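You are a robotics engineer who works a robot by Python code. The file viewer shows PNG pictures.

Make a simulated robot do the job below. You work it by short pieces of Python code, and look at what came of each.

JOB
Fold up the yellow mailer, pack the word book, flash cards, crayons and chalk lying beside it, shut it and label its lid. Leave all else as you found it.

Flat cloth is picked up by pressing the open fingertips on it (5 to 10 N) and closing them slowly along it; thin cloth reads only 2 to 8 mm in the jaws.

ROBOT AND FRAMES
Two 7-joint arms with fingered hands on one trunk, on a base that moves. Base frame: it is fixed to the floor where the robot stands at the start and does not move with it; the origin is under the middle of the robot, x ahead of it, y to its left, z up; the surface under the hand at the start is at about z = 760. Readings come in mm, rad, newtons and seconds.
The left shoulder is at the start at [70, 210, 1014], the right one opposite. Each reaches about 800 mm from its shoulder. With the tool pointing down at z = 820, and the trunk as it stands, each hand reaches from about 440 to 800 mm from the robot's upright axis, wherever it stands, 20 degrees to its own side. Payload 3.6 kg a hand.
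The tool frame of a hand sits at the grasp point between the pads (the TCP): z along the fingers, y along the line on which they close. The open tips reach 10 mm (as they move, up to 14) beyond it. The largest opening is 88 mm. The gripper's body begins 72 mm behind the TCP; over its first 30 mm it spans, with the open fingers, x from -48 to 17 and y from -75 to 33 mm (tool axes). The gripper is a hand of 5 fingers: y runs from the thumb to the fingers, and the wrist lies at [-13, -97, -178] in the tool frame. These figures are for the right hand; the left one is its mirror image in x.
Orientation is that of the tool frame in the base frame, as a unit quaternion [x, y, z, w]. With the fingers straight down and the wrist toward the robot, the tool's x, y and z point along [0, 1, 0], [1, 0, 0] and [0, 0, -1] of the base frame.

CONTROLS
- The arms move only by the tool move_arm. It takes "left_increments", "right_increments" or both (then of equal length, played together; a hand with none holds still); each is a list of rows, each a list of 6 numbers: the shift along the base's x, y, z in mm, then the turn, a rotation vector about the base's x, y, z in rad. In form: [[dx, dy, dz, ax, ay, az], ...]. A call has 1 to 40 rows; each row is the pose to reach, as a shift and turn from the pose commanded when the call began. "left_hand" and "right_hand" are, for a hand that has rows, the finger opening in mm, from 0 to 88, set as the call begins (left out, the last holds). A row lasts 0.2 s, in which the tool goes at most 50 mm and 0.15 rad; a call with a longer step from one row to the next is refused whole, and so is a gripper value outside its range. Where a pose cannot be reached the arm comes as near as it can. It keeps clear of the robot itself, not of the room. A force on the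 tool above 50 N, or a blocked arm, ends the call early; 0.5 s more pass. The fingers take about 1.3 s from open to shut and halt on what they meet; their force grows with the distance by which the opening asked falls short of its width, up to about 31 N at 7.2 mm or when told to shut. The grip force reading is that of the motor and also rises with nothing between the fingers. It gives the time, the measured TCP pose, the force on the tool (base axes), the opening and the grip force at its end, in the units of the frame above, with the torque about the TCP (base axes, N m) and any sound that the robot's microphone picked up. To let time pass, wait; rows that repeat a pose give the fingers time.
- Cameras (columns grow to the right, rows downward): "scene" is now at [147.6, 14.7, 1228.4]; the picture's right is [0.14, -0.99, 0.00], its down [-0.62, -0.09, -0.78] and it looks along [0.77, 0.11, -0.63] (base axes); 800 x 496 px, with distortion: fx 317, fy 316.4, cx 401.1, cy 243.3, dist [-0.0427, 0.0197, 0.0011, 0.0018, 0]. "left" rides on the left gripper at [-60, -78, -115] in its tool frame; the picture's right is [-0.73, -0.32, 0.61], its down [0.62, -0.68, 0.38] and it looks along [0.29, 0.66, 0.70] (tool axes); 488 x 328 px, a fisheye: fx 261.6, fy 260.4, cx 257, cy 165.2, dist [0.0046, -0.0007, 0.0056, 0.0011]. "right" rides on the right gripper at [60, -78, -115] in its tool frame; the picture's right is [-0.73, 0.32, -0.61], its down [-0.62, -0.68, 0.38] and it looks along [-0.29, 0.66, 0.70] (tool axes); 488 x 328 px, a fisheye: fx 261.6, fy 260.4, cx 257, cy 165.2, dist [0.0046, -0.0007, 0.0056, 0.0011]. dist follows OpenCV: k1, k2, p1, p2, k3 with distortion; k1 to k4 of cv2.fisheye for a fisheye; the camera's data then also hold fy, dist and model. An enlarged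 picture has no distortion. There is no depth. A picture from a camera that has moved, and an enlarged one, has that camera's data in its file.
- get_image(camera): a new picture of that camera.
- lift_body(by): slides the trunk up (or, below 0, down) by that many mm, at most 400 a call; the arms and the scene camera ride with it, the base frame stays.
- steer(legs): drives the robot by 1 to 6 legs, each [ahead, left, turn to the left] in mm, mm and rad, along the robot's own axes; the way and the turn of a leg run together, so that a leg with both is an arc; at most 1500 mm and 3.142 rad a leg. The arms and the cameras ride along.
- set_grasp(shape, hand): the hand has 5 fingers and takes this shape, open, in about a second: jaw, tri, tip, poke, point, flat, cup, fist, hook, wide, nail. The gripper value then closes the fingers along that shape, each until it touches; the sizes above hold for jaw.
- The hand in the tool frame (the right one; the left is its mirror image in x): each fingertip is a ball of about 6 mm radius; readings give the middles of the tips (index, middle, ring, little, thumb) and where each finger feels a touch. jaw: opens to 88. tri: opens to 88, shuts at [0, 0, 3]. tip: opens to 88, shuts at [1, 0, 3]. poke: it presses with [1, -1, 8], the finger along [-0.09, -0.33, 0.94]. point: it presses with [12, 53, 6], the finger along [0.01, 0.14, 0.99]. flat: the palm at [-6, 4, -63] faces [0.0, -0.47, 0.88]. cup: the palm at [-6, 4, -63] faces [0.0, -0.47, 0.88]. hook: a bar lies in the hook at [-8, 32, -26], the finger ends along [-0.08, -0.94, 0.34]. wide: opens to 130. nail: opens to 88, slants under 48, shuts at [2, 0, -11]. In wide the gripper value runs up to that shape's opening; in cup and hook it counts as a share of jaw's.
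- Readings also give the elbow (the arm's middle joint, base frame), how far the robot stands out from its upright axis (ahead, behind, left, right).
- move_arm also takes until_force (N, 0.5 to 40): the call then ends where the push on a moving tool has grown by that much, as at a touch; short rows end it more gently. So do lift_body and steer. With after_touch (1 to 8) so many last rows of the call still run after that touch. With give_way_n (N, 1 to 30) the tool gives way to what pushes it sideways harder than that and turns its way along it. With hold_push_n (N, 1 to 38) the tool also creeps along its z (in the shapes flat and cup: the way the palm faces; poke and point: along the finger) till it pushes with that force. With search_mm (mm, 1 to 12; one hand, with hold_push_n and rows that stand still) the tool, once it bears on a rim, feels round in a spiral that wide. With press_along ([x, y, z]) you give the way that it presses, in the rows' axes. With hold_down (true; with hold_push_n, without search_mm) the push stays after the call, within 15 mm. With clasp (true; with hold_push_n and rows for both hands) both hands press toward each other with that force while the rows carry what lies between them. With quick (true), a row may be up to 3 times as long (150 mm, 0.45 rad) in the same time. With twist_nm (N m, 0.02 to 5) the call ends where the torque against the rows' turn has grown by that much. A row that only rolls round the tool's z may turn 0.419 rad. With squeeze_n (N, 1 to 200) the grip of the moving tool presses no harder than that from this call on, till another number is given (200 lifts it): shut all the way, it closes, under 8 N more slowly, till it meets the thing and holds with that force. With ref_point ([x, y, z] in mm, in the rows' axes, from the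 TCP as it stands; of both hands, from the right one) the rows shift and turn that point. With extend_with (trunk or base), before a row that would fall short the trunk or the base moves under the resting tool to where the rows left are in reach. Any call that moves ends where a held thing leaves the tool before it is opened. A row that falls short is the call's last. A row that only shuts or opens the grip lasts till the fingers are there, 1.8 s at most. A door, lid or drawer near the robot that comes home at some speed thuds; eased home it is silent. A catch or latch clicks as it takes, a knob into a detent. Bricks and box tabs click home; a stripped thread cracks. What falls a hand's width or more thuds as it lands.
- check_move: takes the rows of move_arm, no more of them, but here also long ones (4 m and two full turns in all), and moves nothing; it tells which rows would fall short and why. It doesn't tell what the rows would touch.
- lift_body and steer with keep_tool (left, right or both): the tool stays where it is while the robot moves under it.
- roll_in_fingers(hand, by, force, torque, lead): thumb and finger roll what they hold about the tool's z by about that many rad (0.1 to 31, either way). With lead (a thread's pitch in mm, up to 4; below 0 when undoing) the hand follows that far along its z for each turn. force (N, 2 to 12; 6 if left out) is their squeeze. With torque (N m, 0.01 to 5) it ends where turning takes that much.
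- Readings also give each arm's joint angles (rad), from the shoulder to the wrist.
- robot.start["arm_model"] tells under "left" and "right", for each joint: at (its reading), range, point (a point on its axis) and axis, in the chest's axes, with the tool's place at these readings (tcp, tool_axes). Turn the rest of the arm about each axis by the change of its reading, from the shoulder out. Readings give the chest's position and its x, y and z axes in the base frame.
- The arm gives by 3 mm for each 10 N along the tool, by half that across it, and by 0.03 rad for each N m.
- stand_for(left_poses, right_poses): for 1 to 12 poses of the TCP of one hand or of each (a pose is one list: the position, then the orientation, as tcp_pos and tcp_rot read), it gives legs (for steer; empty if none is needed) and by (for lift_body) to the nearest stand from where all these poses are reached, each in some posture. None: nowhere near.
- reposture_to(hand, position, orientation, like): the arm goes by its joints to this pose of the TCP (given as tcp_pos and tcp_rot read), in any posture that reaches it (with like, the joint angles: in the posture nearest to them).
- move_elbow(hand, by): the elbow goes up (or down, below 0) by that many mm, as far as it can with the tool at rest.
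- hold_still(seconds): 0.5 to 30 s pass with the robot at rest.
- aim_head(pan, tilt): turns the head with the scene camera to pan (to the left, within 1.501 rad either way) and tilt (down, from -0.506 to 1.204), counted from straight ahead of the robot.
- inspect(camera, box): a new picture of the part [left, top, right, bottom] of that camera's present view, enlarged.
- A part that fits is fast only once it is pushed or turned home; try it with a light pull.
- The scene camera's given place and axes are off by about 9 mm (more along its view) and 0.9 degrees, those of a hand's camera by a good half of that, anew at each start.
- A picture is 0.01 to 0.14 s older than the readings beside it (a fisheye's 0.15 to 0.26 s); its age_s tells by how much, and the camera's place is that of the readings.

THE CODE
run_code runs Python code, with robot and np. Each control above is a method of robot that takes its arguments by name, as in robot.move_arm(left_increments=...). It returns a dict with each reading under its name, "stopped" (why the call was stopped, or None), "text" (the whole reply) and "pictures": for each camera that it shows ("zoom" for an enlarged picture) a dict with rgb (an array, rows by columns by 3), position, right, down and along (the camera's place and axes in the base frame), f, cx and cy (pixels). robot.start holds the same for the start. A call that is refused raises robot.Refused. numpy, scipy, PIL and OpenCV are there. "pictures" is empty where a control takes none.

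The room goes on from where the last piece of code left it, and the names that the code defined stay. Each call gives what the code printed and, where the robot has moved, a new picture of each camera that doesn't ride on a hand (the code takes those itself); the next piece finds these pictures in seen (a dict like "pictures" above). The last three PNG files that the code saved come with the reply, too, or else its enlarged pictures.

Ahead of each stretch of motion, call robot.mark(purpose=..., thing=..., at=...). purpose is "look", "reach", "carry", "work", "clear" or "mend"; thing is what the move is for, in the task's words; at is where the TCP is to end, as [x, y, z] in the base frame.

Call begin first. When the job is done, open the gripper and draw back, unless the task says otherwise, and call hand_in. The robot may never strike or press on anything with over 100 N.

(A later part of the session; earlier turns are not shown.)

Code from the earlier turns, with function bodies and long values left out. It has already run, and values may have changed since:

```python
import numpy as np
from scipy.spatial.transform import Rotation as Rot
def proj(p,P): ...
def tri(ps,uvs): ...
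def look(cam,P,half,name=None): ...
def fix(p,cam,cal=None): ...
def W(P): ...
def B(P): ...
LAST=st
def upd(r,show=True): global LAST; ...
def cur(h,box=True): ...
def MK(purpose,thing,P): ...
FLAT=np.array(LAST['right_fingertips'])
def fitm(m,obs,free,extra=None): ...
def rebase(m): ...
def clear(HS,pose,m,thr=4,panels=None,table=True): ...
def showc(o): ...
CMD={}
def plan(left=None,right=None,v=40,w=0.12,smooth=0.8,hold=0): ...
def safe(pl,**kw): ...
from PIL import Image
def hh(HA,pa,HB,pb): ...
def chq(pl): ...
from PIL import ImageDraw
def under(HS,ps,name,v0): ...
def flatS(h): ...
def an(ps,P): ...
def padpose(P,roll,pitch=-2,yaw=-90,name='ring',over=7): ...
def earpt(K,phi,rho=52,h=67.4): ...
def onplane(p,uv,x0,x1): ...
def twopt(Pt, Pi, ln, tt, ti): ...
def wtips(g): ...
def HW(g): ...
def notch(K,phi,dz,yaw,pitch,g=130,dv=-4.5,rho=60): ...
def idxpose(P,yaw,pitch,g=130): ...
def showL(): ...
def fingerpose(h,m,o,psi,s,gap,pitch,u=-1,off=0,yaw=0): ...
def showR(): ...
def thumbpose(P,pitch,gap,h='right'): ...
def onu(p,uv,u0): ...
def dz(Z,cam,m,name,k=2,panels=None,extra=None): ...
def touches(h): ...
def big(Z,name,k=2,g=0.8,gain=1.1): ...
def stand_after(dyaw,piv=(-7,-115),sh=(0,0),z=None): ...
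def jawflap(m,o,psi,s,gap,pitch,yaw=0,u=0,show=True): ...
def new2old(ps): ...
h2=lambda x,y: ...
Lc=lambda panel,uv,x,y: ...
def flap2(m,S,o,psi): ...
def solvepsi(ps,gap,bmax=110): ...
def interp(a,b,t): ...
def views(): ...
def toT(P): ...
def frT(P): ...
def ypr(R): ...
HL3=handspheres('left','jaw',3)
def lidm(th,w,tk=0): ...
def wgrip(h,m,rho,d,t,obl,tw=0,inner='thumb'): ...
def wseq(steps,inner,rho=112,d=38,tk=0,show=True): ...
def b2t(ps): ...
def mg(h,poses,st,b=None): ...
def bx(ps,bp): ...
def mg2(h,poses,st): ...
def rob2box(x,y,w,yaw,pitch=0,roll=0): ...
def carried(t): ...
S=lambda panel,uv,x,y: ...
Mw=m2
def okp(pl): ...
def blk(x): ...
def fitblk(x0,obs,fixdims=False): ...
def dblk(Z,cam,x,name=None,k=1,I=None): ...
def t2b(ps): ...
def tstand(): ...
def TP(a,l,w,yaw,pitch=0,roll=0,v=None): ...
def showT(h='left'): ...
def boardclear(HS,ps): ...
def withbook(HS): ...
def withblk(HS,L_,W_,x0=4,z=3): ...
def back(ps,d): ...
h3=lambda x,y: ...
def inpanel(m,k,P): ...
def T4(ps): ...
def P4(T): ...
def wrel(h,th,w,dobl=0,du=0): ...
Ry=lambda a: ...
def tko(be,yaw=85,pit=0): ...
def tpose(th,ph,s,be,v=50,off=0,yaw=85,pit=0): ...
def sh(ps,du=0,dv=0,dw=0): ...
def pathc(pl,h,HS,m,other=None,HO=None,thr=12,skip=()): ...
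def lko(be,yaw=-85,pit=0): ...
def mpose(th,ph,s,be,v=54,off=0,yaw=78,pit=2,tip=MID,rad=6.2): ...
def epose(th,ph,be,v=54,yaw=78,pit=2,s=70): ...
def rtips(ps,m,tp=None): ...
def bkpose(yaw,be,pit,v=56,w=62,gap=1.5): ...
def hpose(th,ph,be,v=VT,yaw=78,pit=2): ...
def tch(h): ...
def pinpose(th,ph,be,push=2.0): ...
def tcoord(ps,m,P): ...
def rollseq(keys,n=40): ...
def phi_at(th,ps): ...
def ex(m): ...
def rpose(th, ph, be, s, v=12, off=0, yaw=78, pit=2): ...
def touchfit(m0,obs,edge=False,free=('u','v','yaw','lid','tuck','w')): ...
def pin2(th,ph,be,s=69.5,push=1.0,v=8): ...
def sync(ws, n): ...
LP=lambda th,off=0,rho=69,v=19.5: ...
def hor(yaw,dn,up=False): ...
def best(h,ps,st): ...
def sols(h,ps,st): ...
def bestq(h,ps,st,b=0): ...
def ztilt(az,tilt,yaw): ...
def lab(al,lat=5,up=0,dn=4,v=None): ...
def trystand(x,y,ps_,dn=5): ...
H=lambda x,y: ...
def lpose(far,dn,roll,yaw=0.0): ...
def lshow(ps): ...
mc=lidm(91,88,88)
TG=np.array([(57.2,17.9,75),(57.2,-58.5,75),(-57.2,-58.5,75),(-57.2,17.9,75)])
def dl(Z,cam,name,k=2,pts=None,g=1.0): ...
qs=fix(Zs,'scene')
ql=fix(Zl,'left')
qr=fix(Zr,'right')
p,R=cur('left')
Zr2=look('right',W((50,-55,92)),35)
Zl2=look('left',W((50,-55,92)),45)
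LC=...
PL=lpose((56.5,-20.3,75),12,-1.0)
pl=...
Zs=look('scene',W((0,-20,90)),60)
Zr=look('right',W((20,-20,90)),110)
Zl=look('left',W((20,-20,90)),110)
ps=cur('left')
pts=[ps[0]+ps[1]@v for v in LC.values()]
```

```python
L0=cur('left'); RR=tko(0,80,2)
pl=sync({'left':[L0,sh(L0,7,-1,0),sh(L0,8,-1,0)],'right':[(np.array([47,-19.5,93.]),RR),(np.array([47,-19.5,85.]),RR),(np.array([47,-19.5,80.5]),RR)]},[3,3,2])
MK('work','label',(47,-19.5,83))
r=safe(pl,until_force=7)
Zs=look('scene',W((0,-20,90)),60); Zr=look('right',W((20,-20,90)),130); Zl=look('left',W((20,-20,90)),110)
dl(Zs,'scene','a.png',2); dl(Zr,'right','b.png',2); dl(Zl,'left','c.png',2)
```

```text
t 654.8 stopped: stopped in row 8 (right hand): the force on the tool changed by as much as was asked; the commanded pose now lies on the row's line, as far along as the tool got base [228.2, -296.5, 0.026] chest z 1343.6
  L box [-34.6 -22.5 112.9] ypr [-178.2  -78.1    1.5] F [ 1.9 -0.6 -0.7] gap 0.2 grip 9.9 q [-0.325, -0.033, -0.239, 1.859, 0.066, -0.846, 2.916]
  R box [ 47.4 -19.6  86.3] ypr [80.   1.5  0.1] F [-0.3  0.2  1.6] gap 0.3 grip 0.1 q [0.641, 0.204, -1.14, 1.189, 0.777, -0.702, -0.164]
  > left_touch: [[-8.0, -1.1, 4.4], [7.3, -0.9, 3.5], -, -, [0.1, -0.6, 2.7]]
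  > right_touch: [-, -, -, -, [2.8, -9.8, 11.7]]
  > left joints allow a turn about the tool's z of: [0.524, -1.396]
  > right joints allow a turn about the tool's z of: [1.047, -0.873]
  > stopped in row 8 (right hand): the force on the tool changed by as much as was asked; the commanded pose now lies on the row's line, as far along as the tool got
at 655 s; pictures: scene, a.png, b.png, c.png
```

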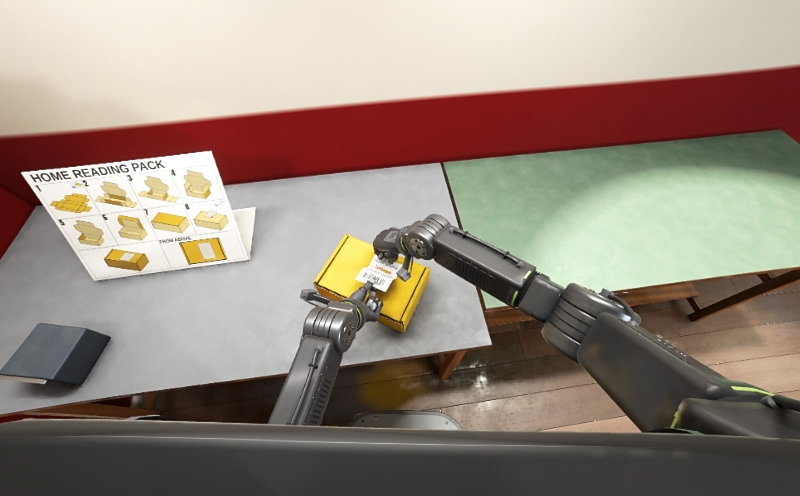

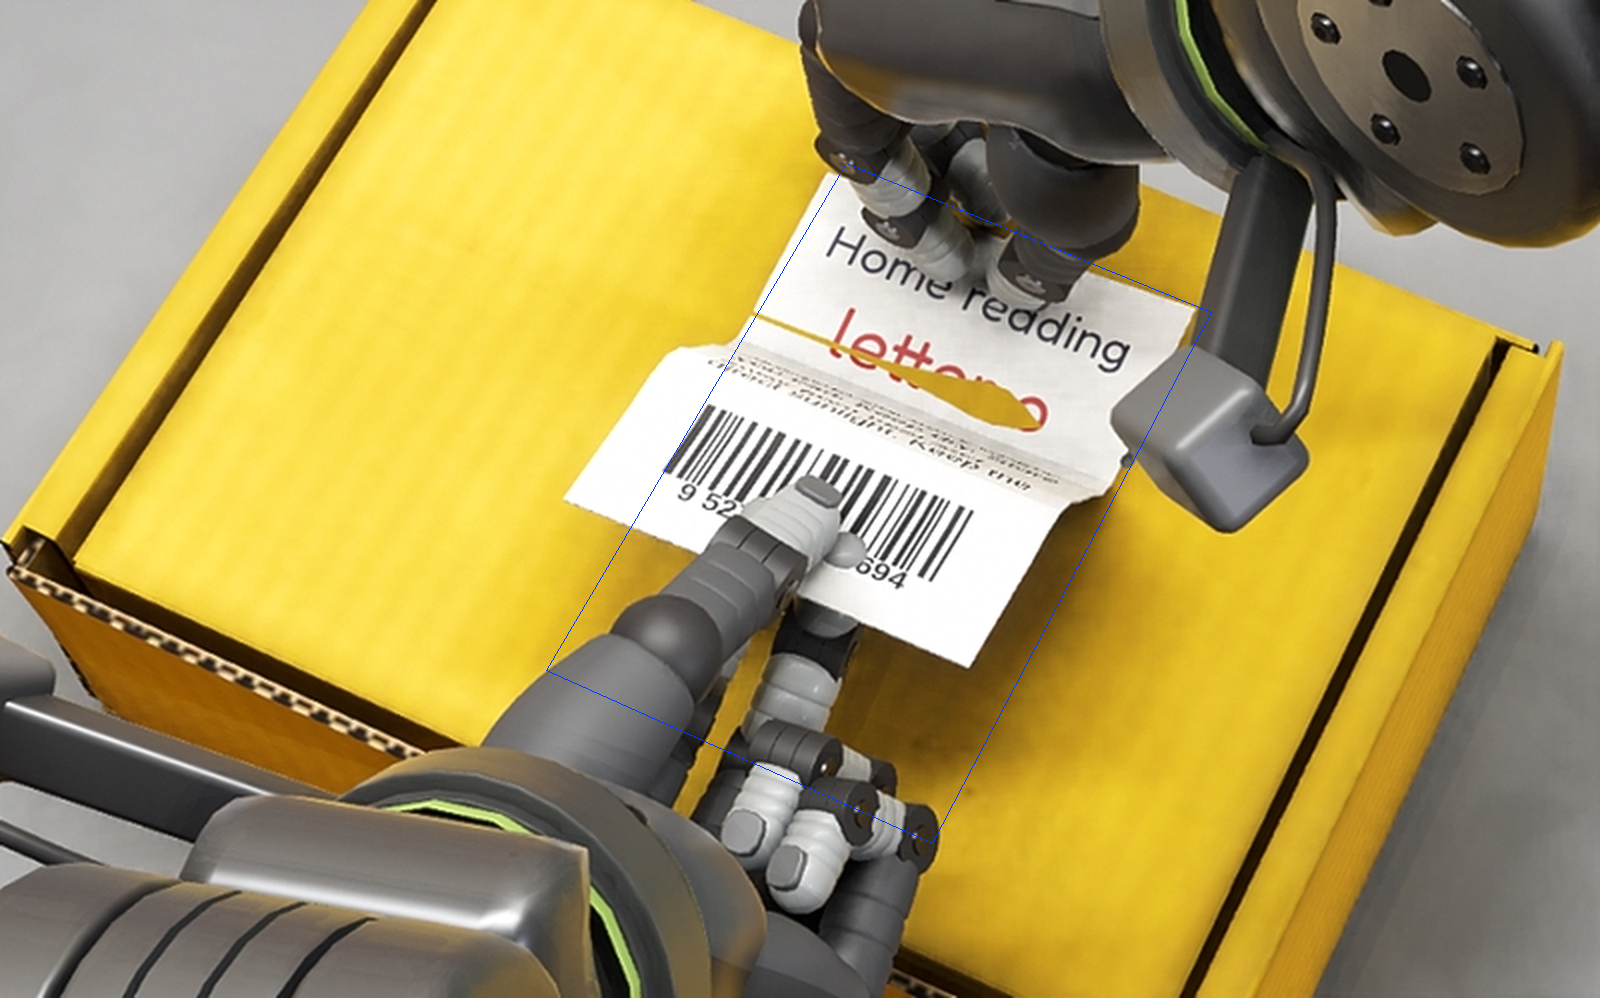

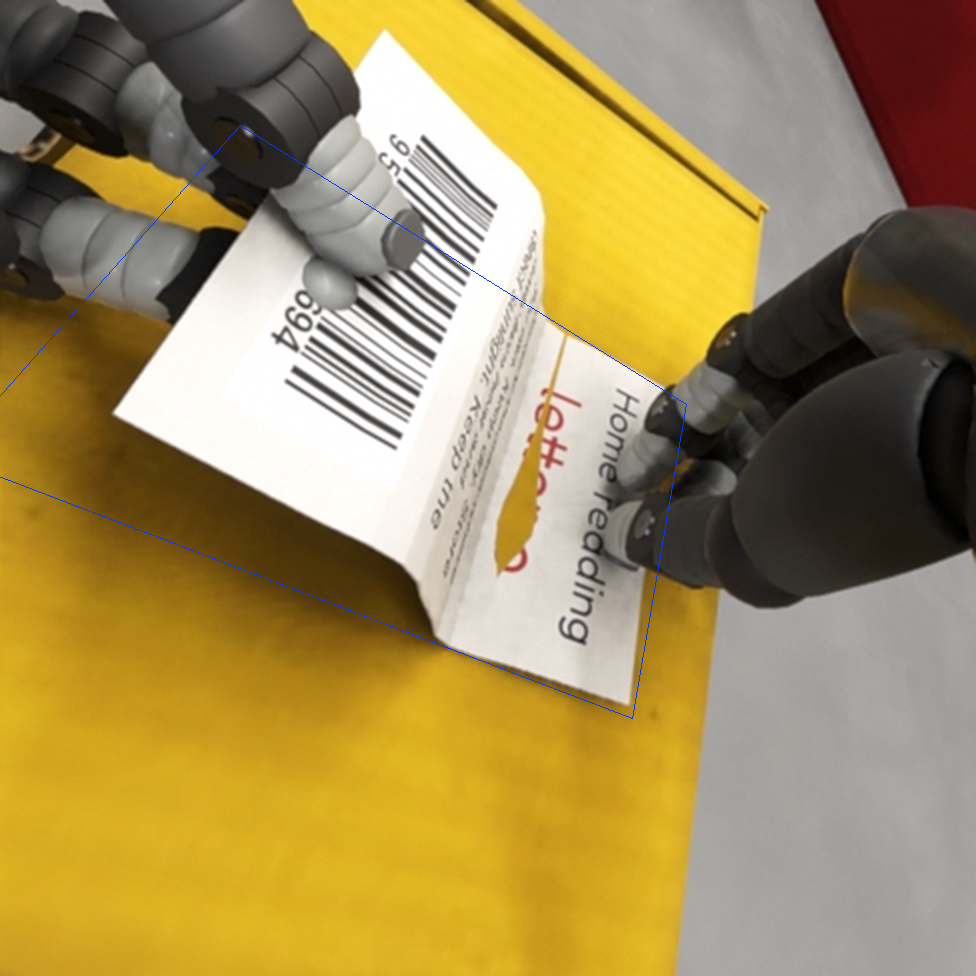

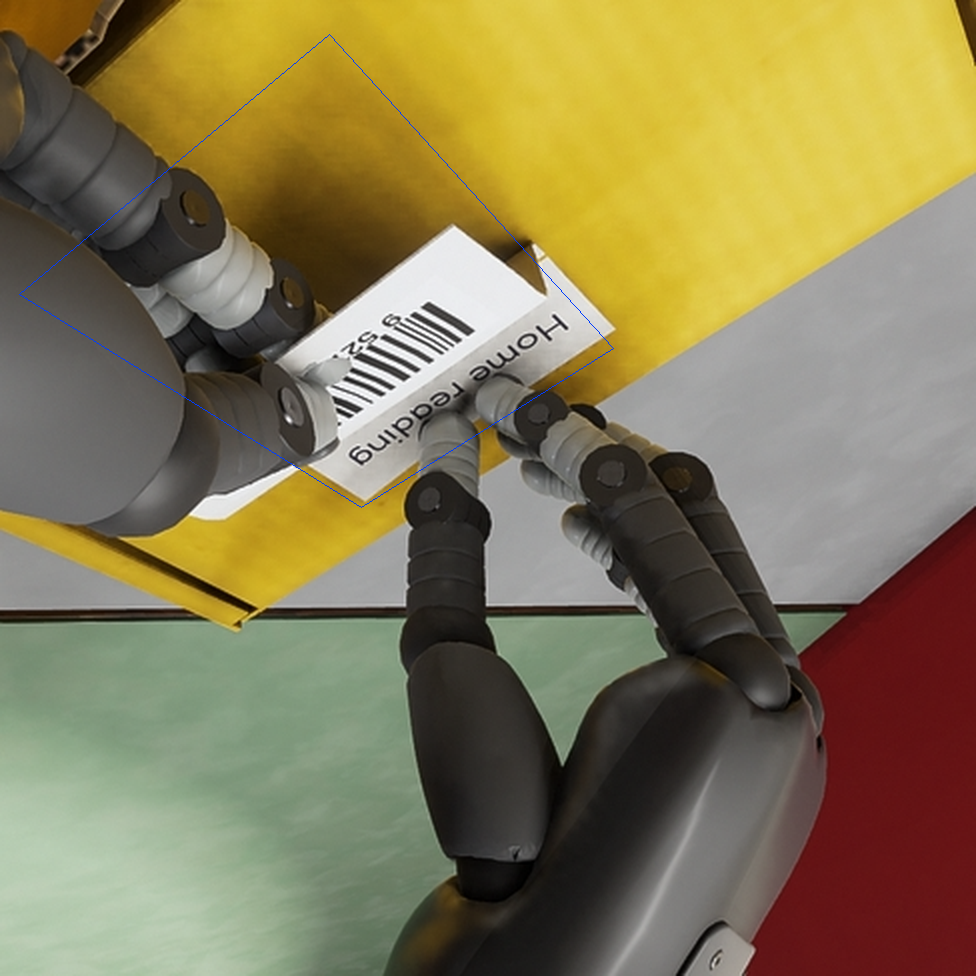

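```python
L0=cur('left'); R0=cur('right'); R1=sh(R0,0,0,-3.5)
pl=sync({'left':[sh(L0,0,0,1),sh(L0,-3,0,3),sh(L0,-20,0,4),sh(L0,-50,3,6),sh(L0,-70,8,10)],'right':[R1]*5},[1,1,2,2,2])
MK('clear','label',sh(L0,-70,8,10)[0])
r=safe(pl,left_hand=14)
Zs=look('scene',W((0,-20,90)),60); Zr=look('right',W((0,-20,80)),140); Zl=look('left',W((0,-20,80)),110)
dl(Zs,'scene','a.png',2); dl(Zr,'right','b.png',2); dl(Zl,'left','c.png',2)
```

```text
t 657.0 stopped: None base [228.2, -296.5, 0.025] chest z 1342.4
  L box [-104.7  -15.   125.3] ypr [-178.3  -78.1    1.5] F [0.  0.  0.9] gap 13.0 grip 0.1 q [-0.529, 0.094, -0.225, 2.053, 0.124, -0.81, 2.939]
  R box [ 47.2 -19.4  85.6] ypr [79.9  1.6  0.1] F [-1.1  1.6  7.9] gap 2.3 grip 0.1 q [0.642, 0.199, -1.14, 1.175, 0.784, -0.693, -0.173]
  > left_touch: [-, [7.9, 7.5, 3.2], -, -, -]
  > right_touch: [-, -, -, -, [3.2, -9.5, 10.1]]
  > left joints allow a turn about the tool's z of: [0.698, -2.618]
  > right joints allow a turn about the tool's z of: [1.047, -0.873]
at 657 s; pictures: scene, a.png, b.png, c.png
```

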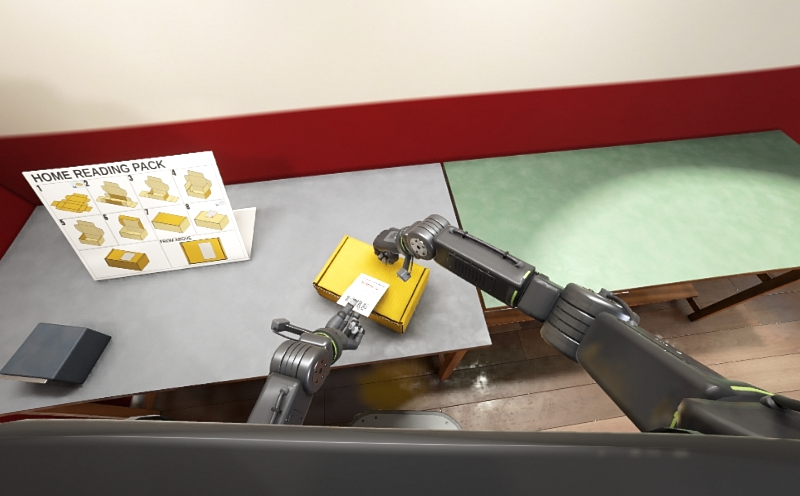

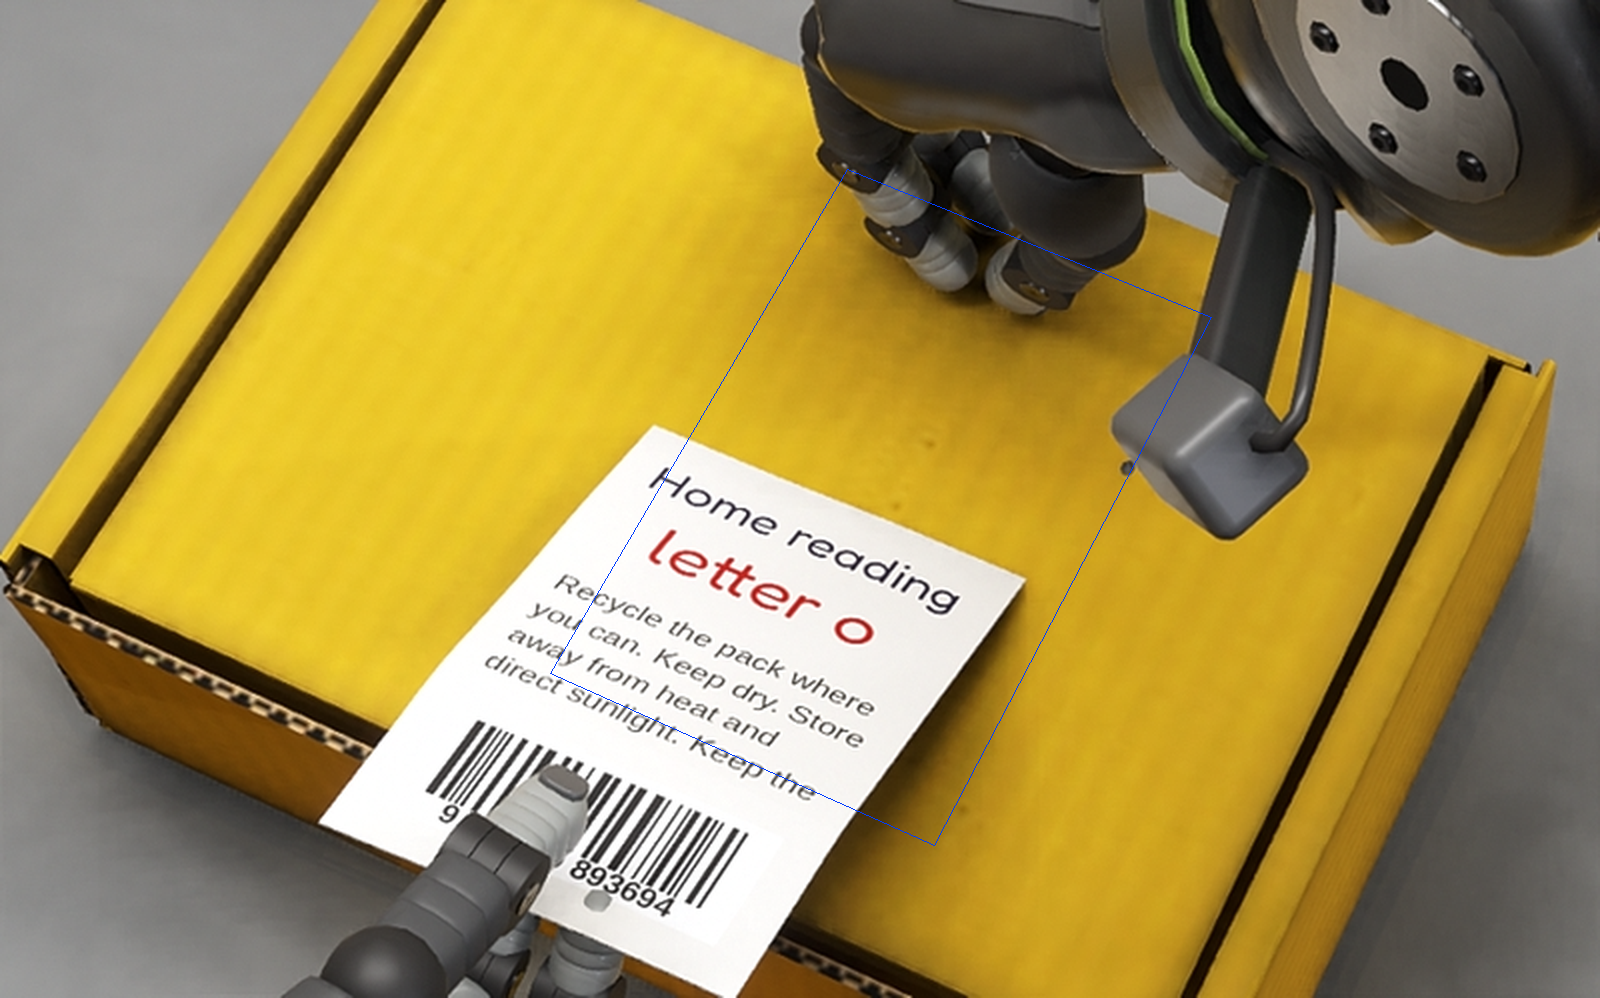

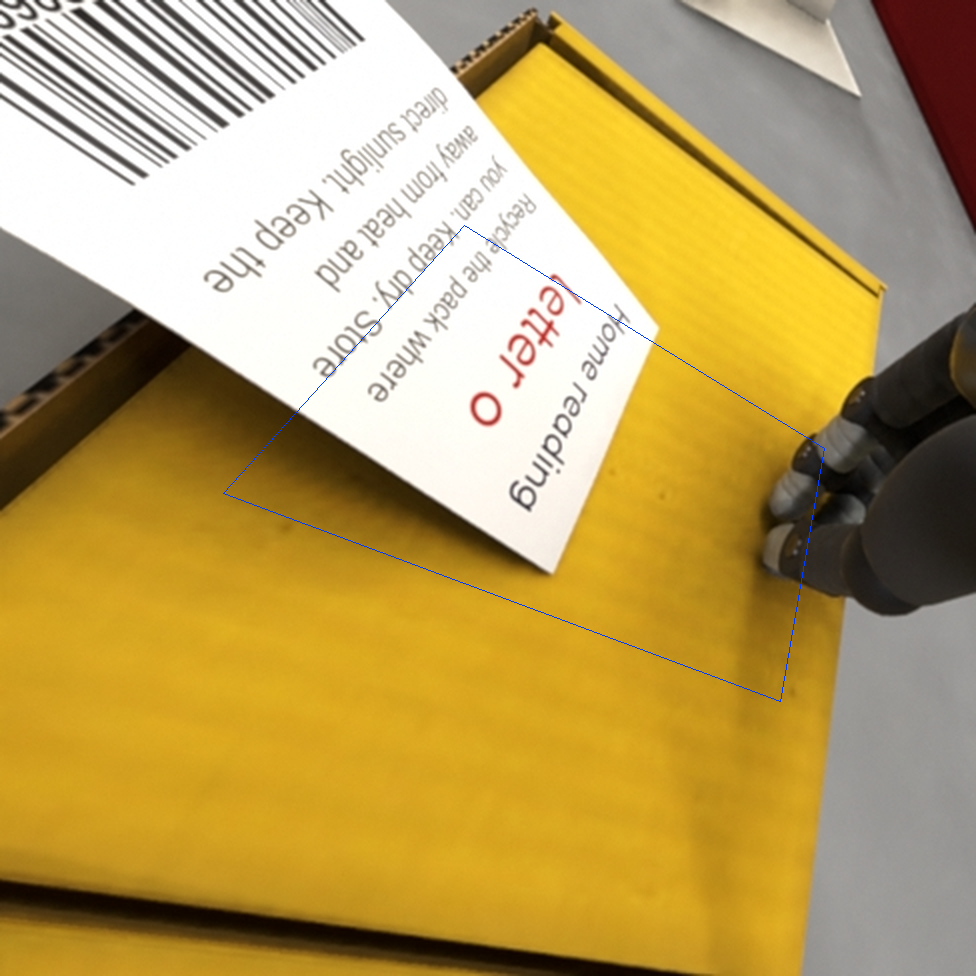

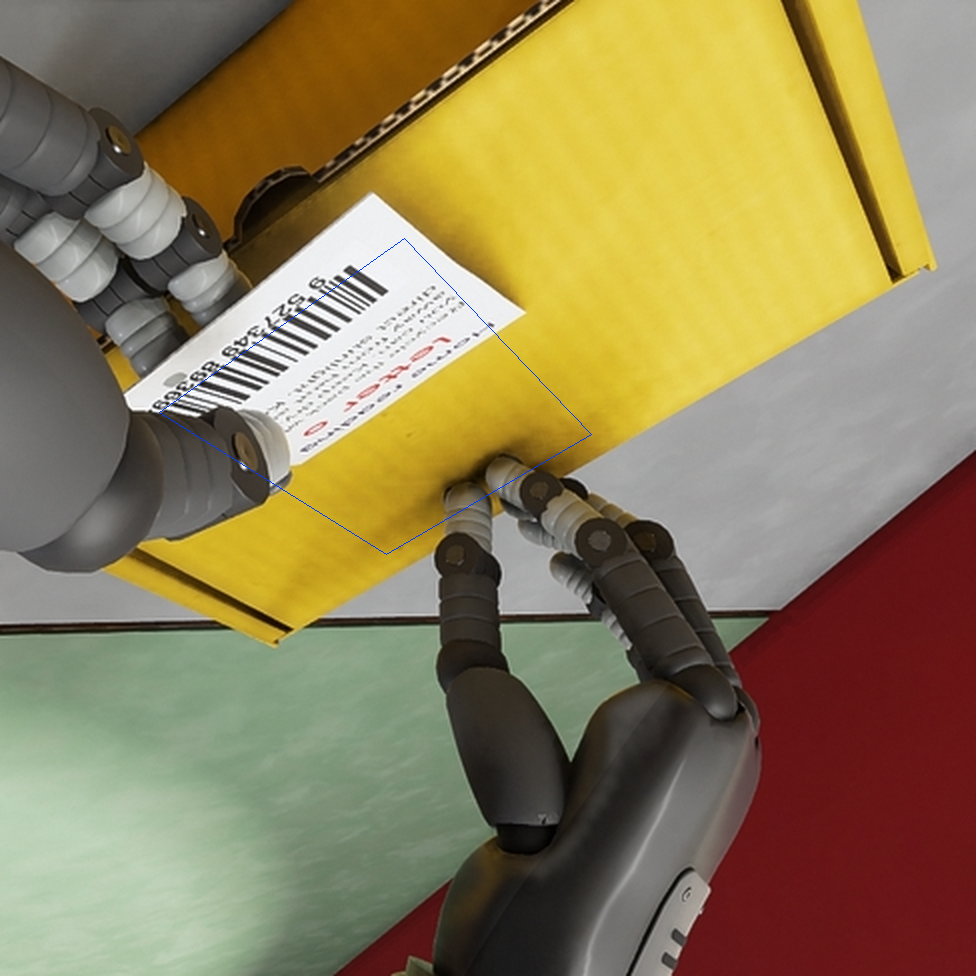

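```python
qs=fix(Zs,'scene'); ql=fix(Zl,'left'); qr=fix(Zr,'right'); p,R=cur('left')
for nm,cs,us in [('NL',[qs,ql],[H(319,824),H(373,192)]),('FL',[qs,qr,ql],[H(654,424),H(659,326),H(525,314)]),('FR',[qs,qr],[H(1026,579),H(553,574)])]:
    X,e=tri(cs,us); print(nm,np.round(B(X),1),np.round((B(X)-p)@R,1),np.round(e,1))
print(LAST['left_fingertips'],LAST['right_fingertips'])
Zs3=look('scene',W((-80,-20,110)),35); big(Zs3,'a.png',2,1.3,1.0)
Zl3=look('left',W(p),50); big(Zl3,'b.png',2,1.0,1.0)
pr_=robot.get_image(camera='right')['pictures']['right']; Image.fromarray(pr_['rgb']).resize((1464,984),Image.LANCZOS).save('c.png')
```

```text
NL [-109.3   25.9  114.3] [-41.3  10.4  -1.3] [0.1 0.1]
FL [-5.1 26.6 71.9] [-40.1  30.6 109.4] [0.5 0.5 0.4]
FR [ -3.6 -49.6  71.3] [ 36.1  33.2 109.2] [0.2 0.2]
[[-6.6, 12.5, 3.2], [7.8, 12.1, 3.3], [21.3, -6.2, -46.9], [31.0, -7.0, -52.0], [-0.1, -13.2, 3.0]] [[5.0, 6.3, 3.2], [-9.9, 6.8, 2.8], [-22.8, 7.8, -0.2], [-36.8, 9.4, -10.0], [0.8, -7.4, 2.3]]
at 657 s; pictures: a.png, b.png, c.png
```

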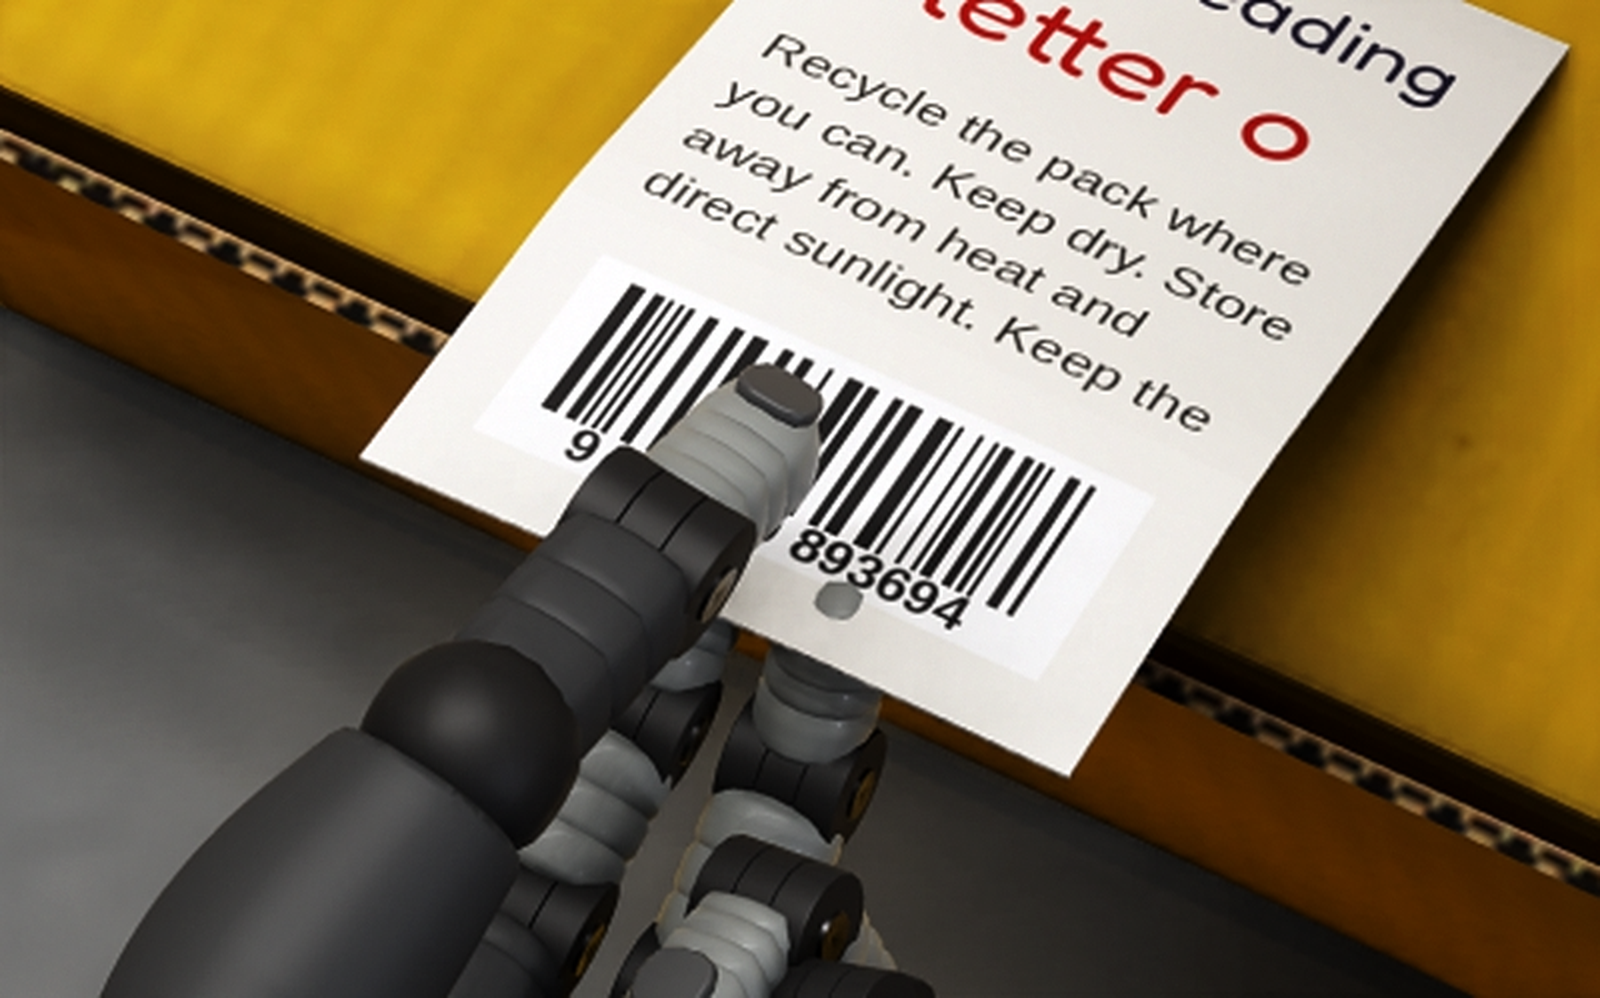

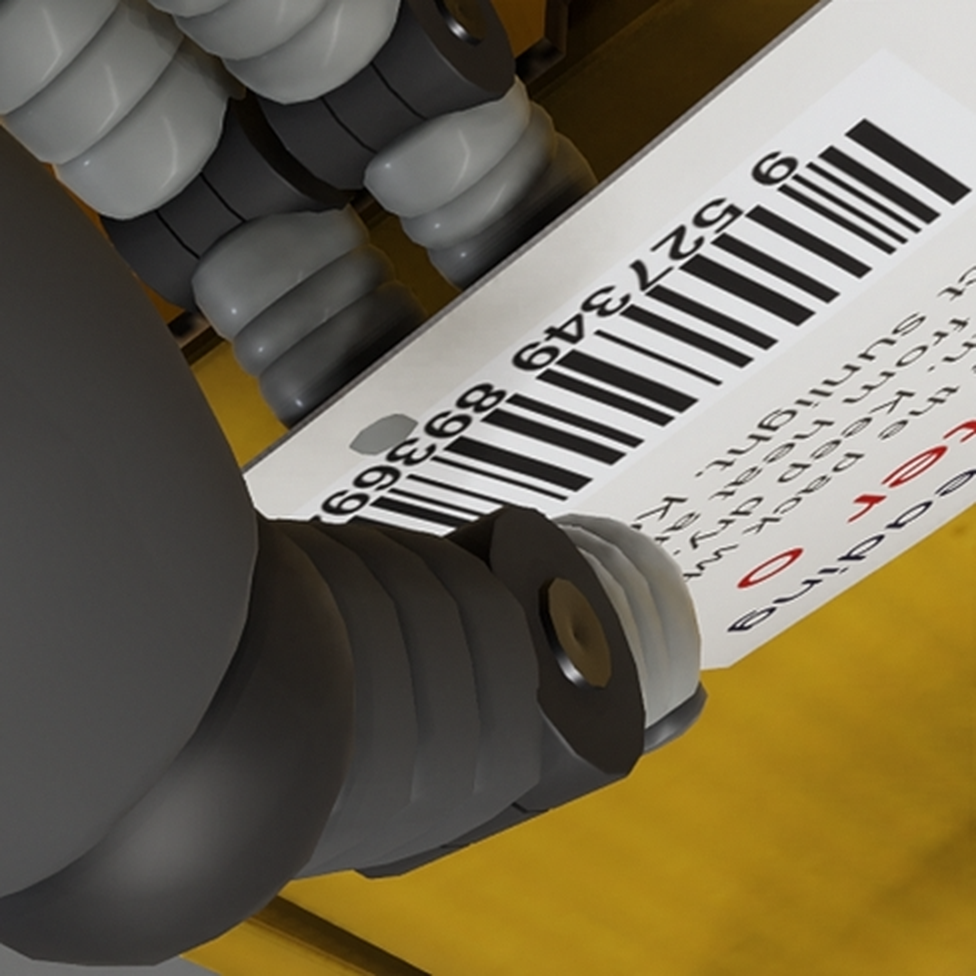

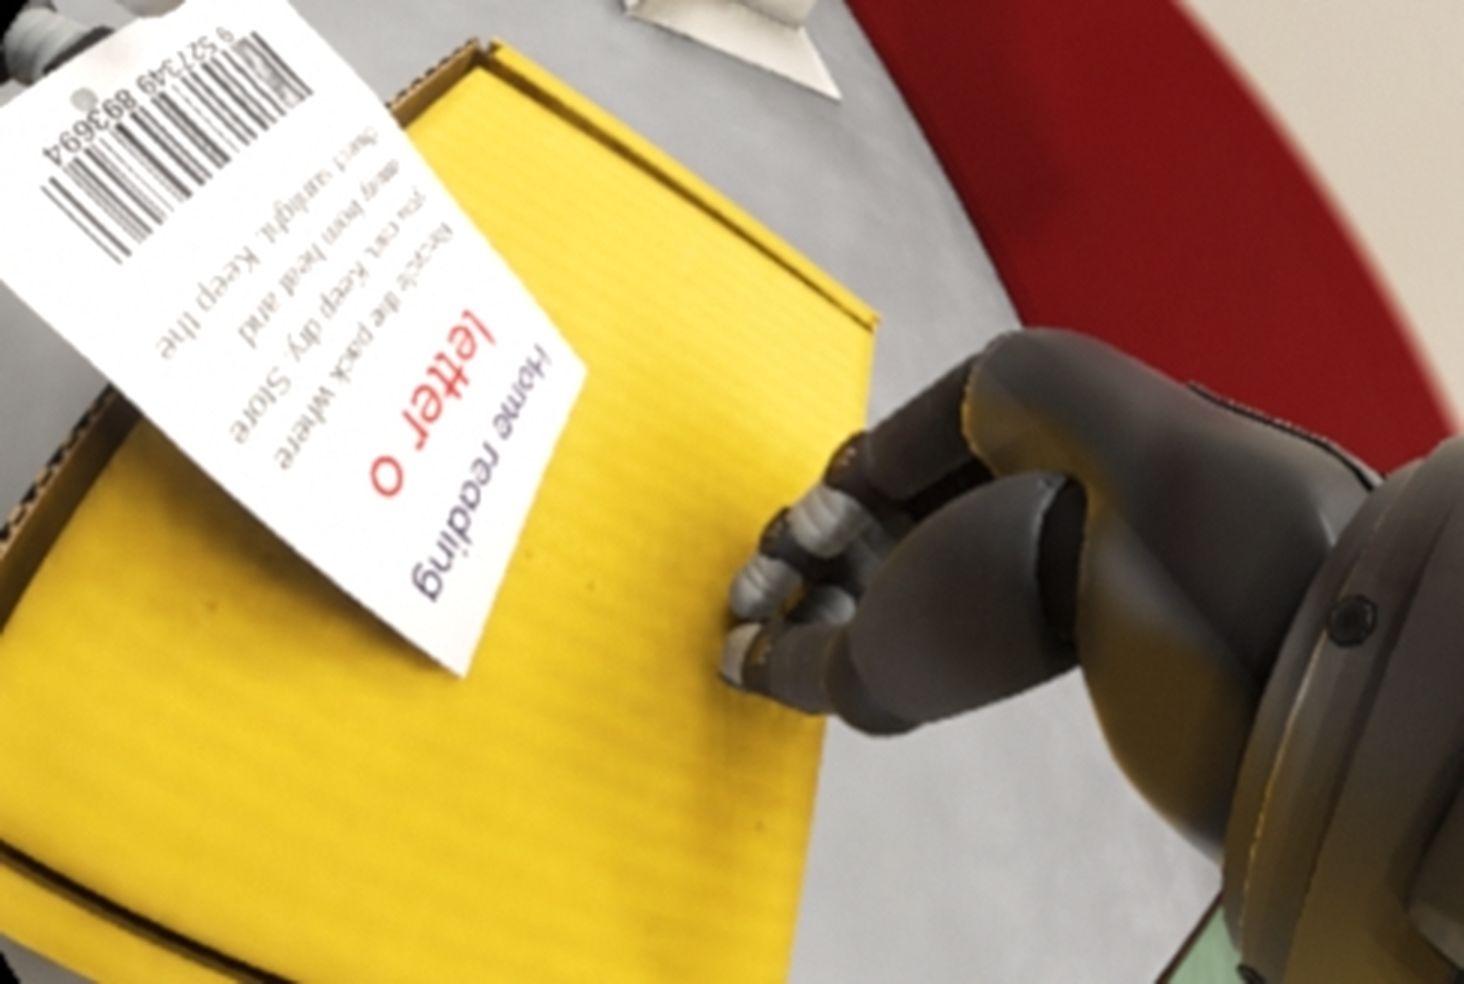

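```python
obs=[('scene',Zs,'oR',(78,-194,-3),H(1553,362)),('scene',Zs,'lid',(301.5,107.5,-2),H(72,580)),
('right',Zr,'oL',(78,194,-3),H(886,288)),('right',Zr,'oL',(-78,194,-3),H(553,12)),('right',Zr,'lid',(301.5,107.5,-2),H(543,43)),
('left',Zl,'oL',(78,194,-3),H(936,268)),('left',Zl,'oR',(78,-194,-3),H(276,646))]
m1=fitm(lidm(91,88,88),obs,['u','v','yaw','w','lid'])
m2=fitm(lidm(91,88,88),obs,['u','v','yaw'])
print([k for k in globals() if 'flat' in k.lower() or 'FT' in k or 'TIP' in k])
Rf=tko(0,85,8)
for P in [(40,-100,130),(40,-100,70),(-45,-100,70),(-45,-130,70),(45,-130,70),(45,-70,70),(-45,-70,70)]:
    print(P,okp(plan(right=[sh(cur('right'),0,0,25),(np.array([40,-100,130.]),Rf),(np.array(P,float),Rf)]))[0])
```

```text
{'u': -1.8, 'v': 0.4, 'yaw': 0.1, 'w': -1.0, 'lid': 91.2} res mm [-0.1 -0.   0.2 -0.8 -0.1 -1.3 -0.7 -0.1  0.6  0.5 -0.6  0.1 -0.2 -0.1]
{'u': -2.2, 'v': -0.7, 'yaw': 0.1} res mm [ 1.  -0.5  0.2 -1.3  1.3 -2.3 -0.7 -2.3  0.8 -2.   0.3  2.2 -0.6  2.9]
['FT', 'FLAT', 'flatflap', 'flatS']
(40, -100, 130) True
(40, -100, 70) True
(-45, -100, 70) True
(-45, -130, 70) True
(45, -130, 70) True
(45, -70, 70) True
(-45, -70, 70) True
at 657 s; pictures: scene
```

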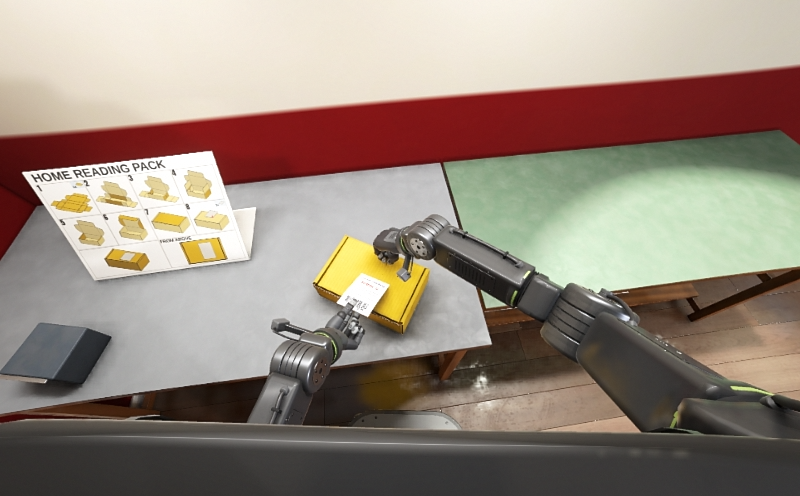

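```python
Mw.update(u=-1.9,v=0.2,yaw=0.1,w=0.5); rebase(Mw); mc=lidm(91,88,88)
HFR=flatS('right')
def fpose(u,v,w,yaw=92,pit=15):
    R=tko(0,yaw,pit); return (np.array([u,v,w+6.0])-R@FLAT[1],R)
PL=lpose((56.5,-20.3,74.5),12,-1.0)
for yaw in (85,92,100):
    fp=fpose(44,-22,74.5,yaw)
    print(yaw,np.round(fp[0]),np.round(fp[0]+FLAT@fp[1].T).tolist(),hh(HFR,fp,HL3,sh(PL,8,0,0)),showc(clear(HFR,fp,mc,8)))
    wp=[sh(cur('right'),0,0,15),(np.array([fp[0][0],-100,110.]),fp[1]),sh(fp,0,0,30),sh(fp,0,0,-8),sh(fp,-90,0,-8),sh(fp,-90,30,-8),sh(fp,5,30,-8),sh(fp,5,-30,-8),sh(fp,-90,-30,-8)]
    chq(plan(right=wp))
```

```text
{'c': array([ 695.84, -197.48,  761.8 ]), 'yaw': np.float64(-0.3891718168785807)} stand [-394.7 -266.7   23.8  580.6]
85 [  27. -103.   42.] [[24.0, -30.0, 84.0], [44.0, -22.0, 80.0], [61.0, -31.0, 83.0], [77.0, -53.0, 88.0], [-3.0, -64.0, 93.0]] (25, 'thumb_tip', 'ring_tip') middle_tip/lid:-0 ring_tip/lid:1.7 index_tip/lid:2.2 middle/lid:2.2 ring/lid:3.8 index/lid:4.3 little_tip/K:7.6 little_tip/lid:7.6
every row is in reach
92 [  37. -105.   42.] [[25.0, -32.0, 84.0], [44.0, -22.0, 80.0], [62.0, -29.0, 83.0], [81.0, -49.0, 88.0], [2.0, -70.0, 93.0]] (32, 'thumb_tip', 'ring_tip') middle_tip/lid:-0 ring_tip/lid:1.7 index_tip/lid:2.1 middle/lid:2.2 ring/lid:3.8 index/lid:4.2
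every row is in reach
100 [  49. -105.   42.] [[27.0, -35.0, 84.0], [44.0, -22.0, 80.0], [63.0, -27.0, 83.0], [84.0, -43.0, 88.0], [10.0, -75.0, 93.0]] (40, 'thumb_tip', 'ring_tip') middle_tip/lid:-0 ring_tip/lid:1.7 index_tip/lid:2.1 middle/lid:2.2 ring/lid:3.8 index/lid:4.2 ring_tip/K:7.7
every row is in reach
at 657 s; pictures: scene
```

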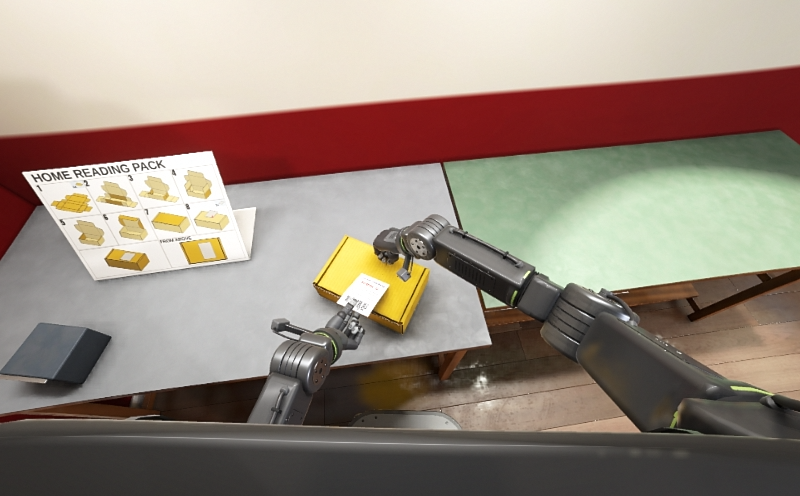

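```python
FY=98
L0=cur('left'); R0=cur('right'); fp=fpose(44,-22,74.5,FY)
Rm=Rot.from_rotvec(Rot.from_matrix(fp[1]@R0[1].T).as_rotvec()*0.2).as_matrix()@R0[1]
pl=sync({'left':[sh(L0,4,0,-2),sh(L0,5,0,-3),sh(L0,5,0,-3)],'right':[(R0[0]+[0,-6,16],Rm),(np.array([46,-90,108.]),fp[1]),(np.array([46,-103,108.]),fp[1])]},[2,3,1])
MK('mend','label',sh(L0,5,0,-3)[0])
r=safe(pl,left_hand=0,squeeze_n=6)
r=robot.set_grasp(shape='flat',hand='right'); upd(r); CMD['right']=None; print(LAST['left_fingertips'],LAST['right_fingertips'])
Zs=look('scene',W((-20,-20,90)),60); Zr=look('right',W((-30,-20,90)),110); Zl=look('left',W((-30,-20,90)),110)
dl(Zs,'scene','a.png',2); dl(Zr,'right','b.png',2); dl(Zl,'left','c.png',2)
```

```text
t 659.0 stopped: None base [228.2, -296.5, 0.026] chest z 1342.0
  L box [-97.8 -16.  121.6] ypr [-178.4  -78.1    1.5] F [0.6 0.8 0.8] gap 0.4 grip 4.0 q [-0.511, 0.086, -0.227, 2.03, 0.122, -0.806, 2.937]
  R box [  45.1 -103.7  107.9] ypr [97.9 15.2  0.1] F [-0.8 -1.1 -0.2] gap 2.9 grip 0.0 q [0.557, 0.525, -1.098, 1.393, 1.529, -0.606, -1.014]
  > left_touch: [[-5.2, 0.5, 3.2], [8.9, 5.9, 1.7], -, -, [-1.8, 1.9, 3.0]]
  > left joints allow a turn about the tool's z of: [0.698, -2.618]
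  > right joints allow a turn about the tool's z of: [0.175, -2.443]
t 659.9 stopped: None base [228.2, -296.6, 0.025] chest z 1342.0
  L box [-97.7 -15.9 121.5] ypr [-178.4  -78.2    1.5] F [-0.4  0.1 -0.1] gap 0.4 grip 4.0 q [-0.511, 0.086, -0.227, 2.03, 0.122, -0.806, 2.937]
  R box [  45.2 -103.6  108.1] ypr [97.9 15.2  0.1] F [-0.1  0.7  0.1] gap 80.7 grip 0.0 q [0.557, 0.525, -1.098, 1.393, 1.529, -0.607, -1.012]
  > left_touch: [[-4.6, 0.9, 2.9], [8.9, 6.1, 2.2], -, -, [-2.0, 2.9, 2.4]]
[[-7.3, 5.5, 2.6], [6.9, 11.5, 3.4], [21.0, -4.9, -51.8], [29.5, -5.9, -57.1], [0.4, -3.4, 2.6]] [[9.7, 79.6, -19.2], [-9.4, 84.6, -11.8], [-27.2, 75.5, -13.2], [-47.8, 56.9, -24.4], [38.6, 44.9, -37.5]]
at 660 s; pictures: scene, a.png, b.png, c.png
```

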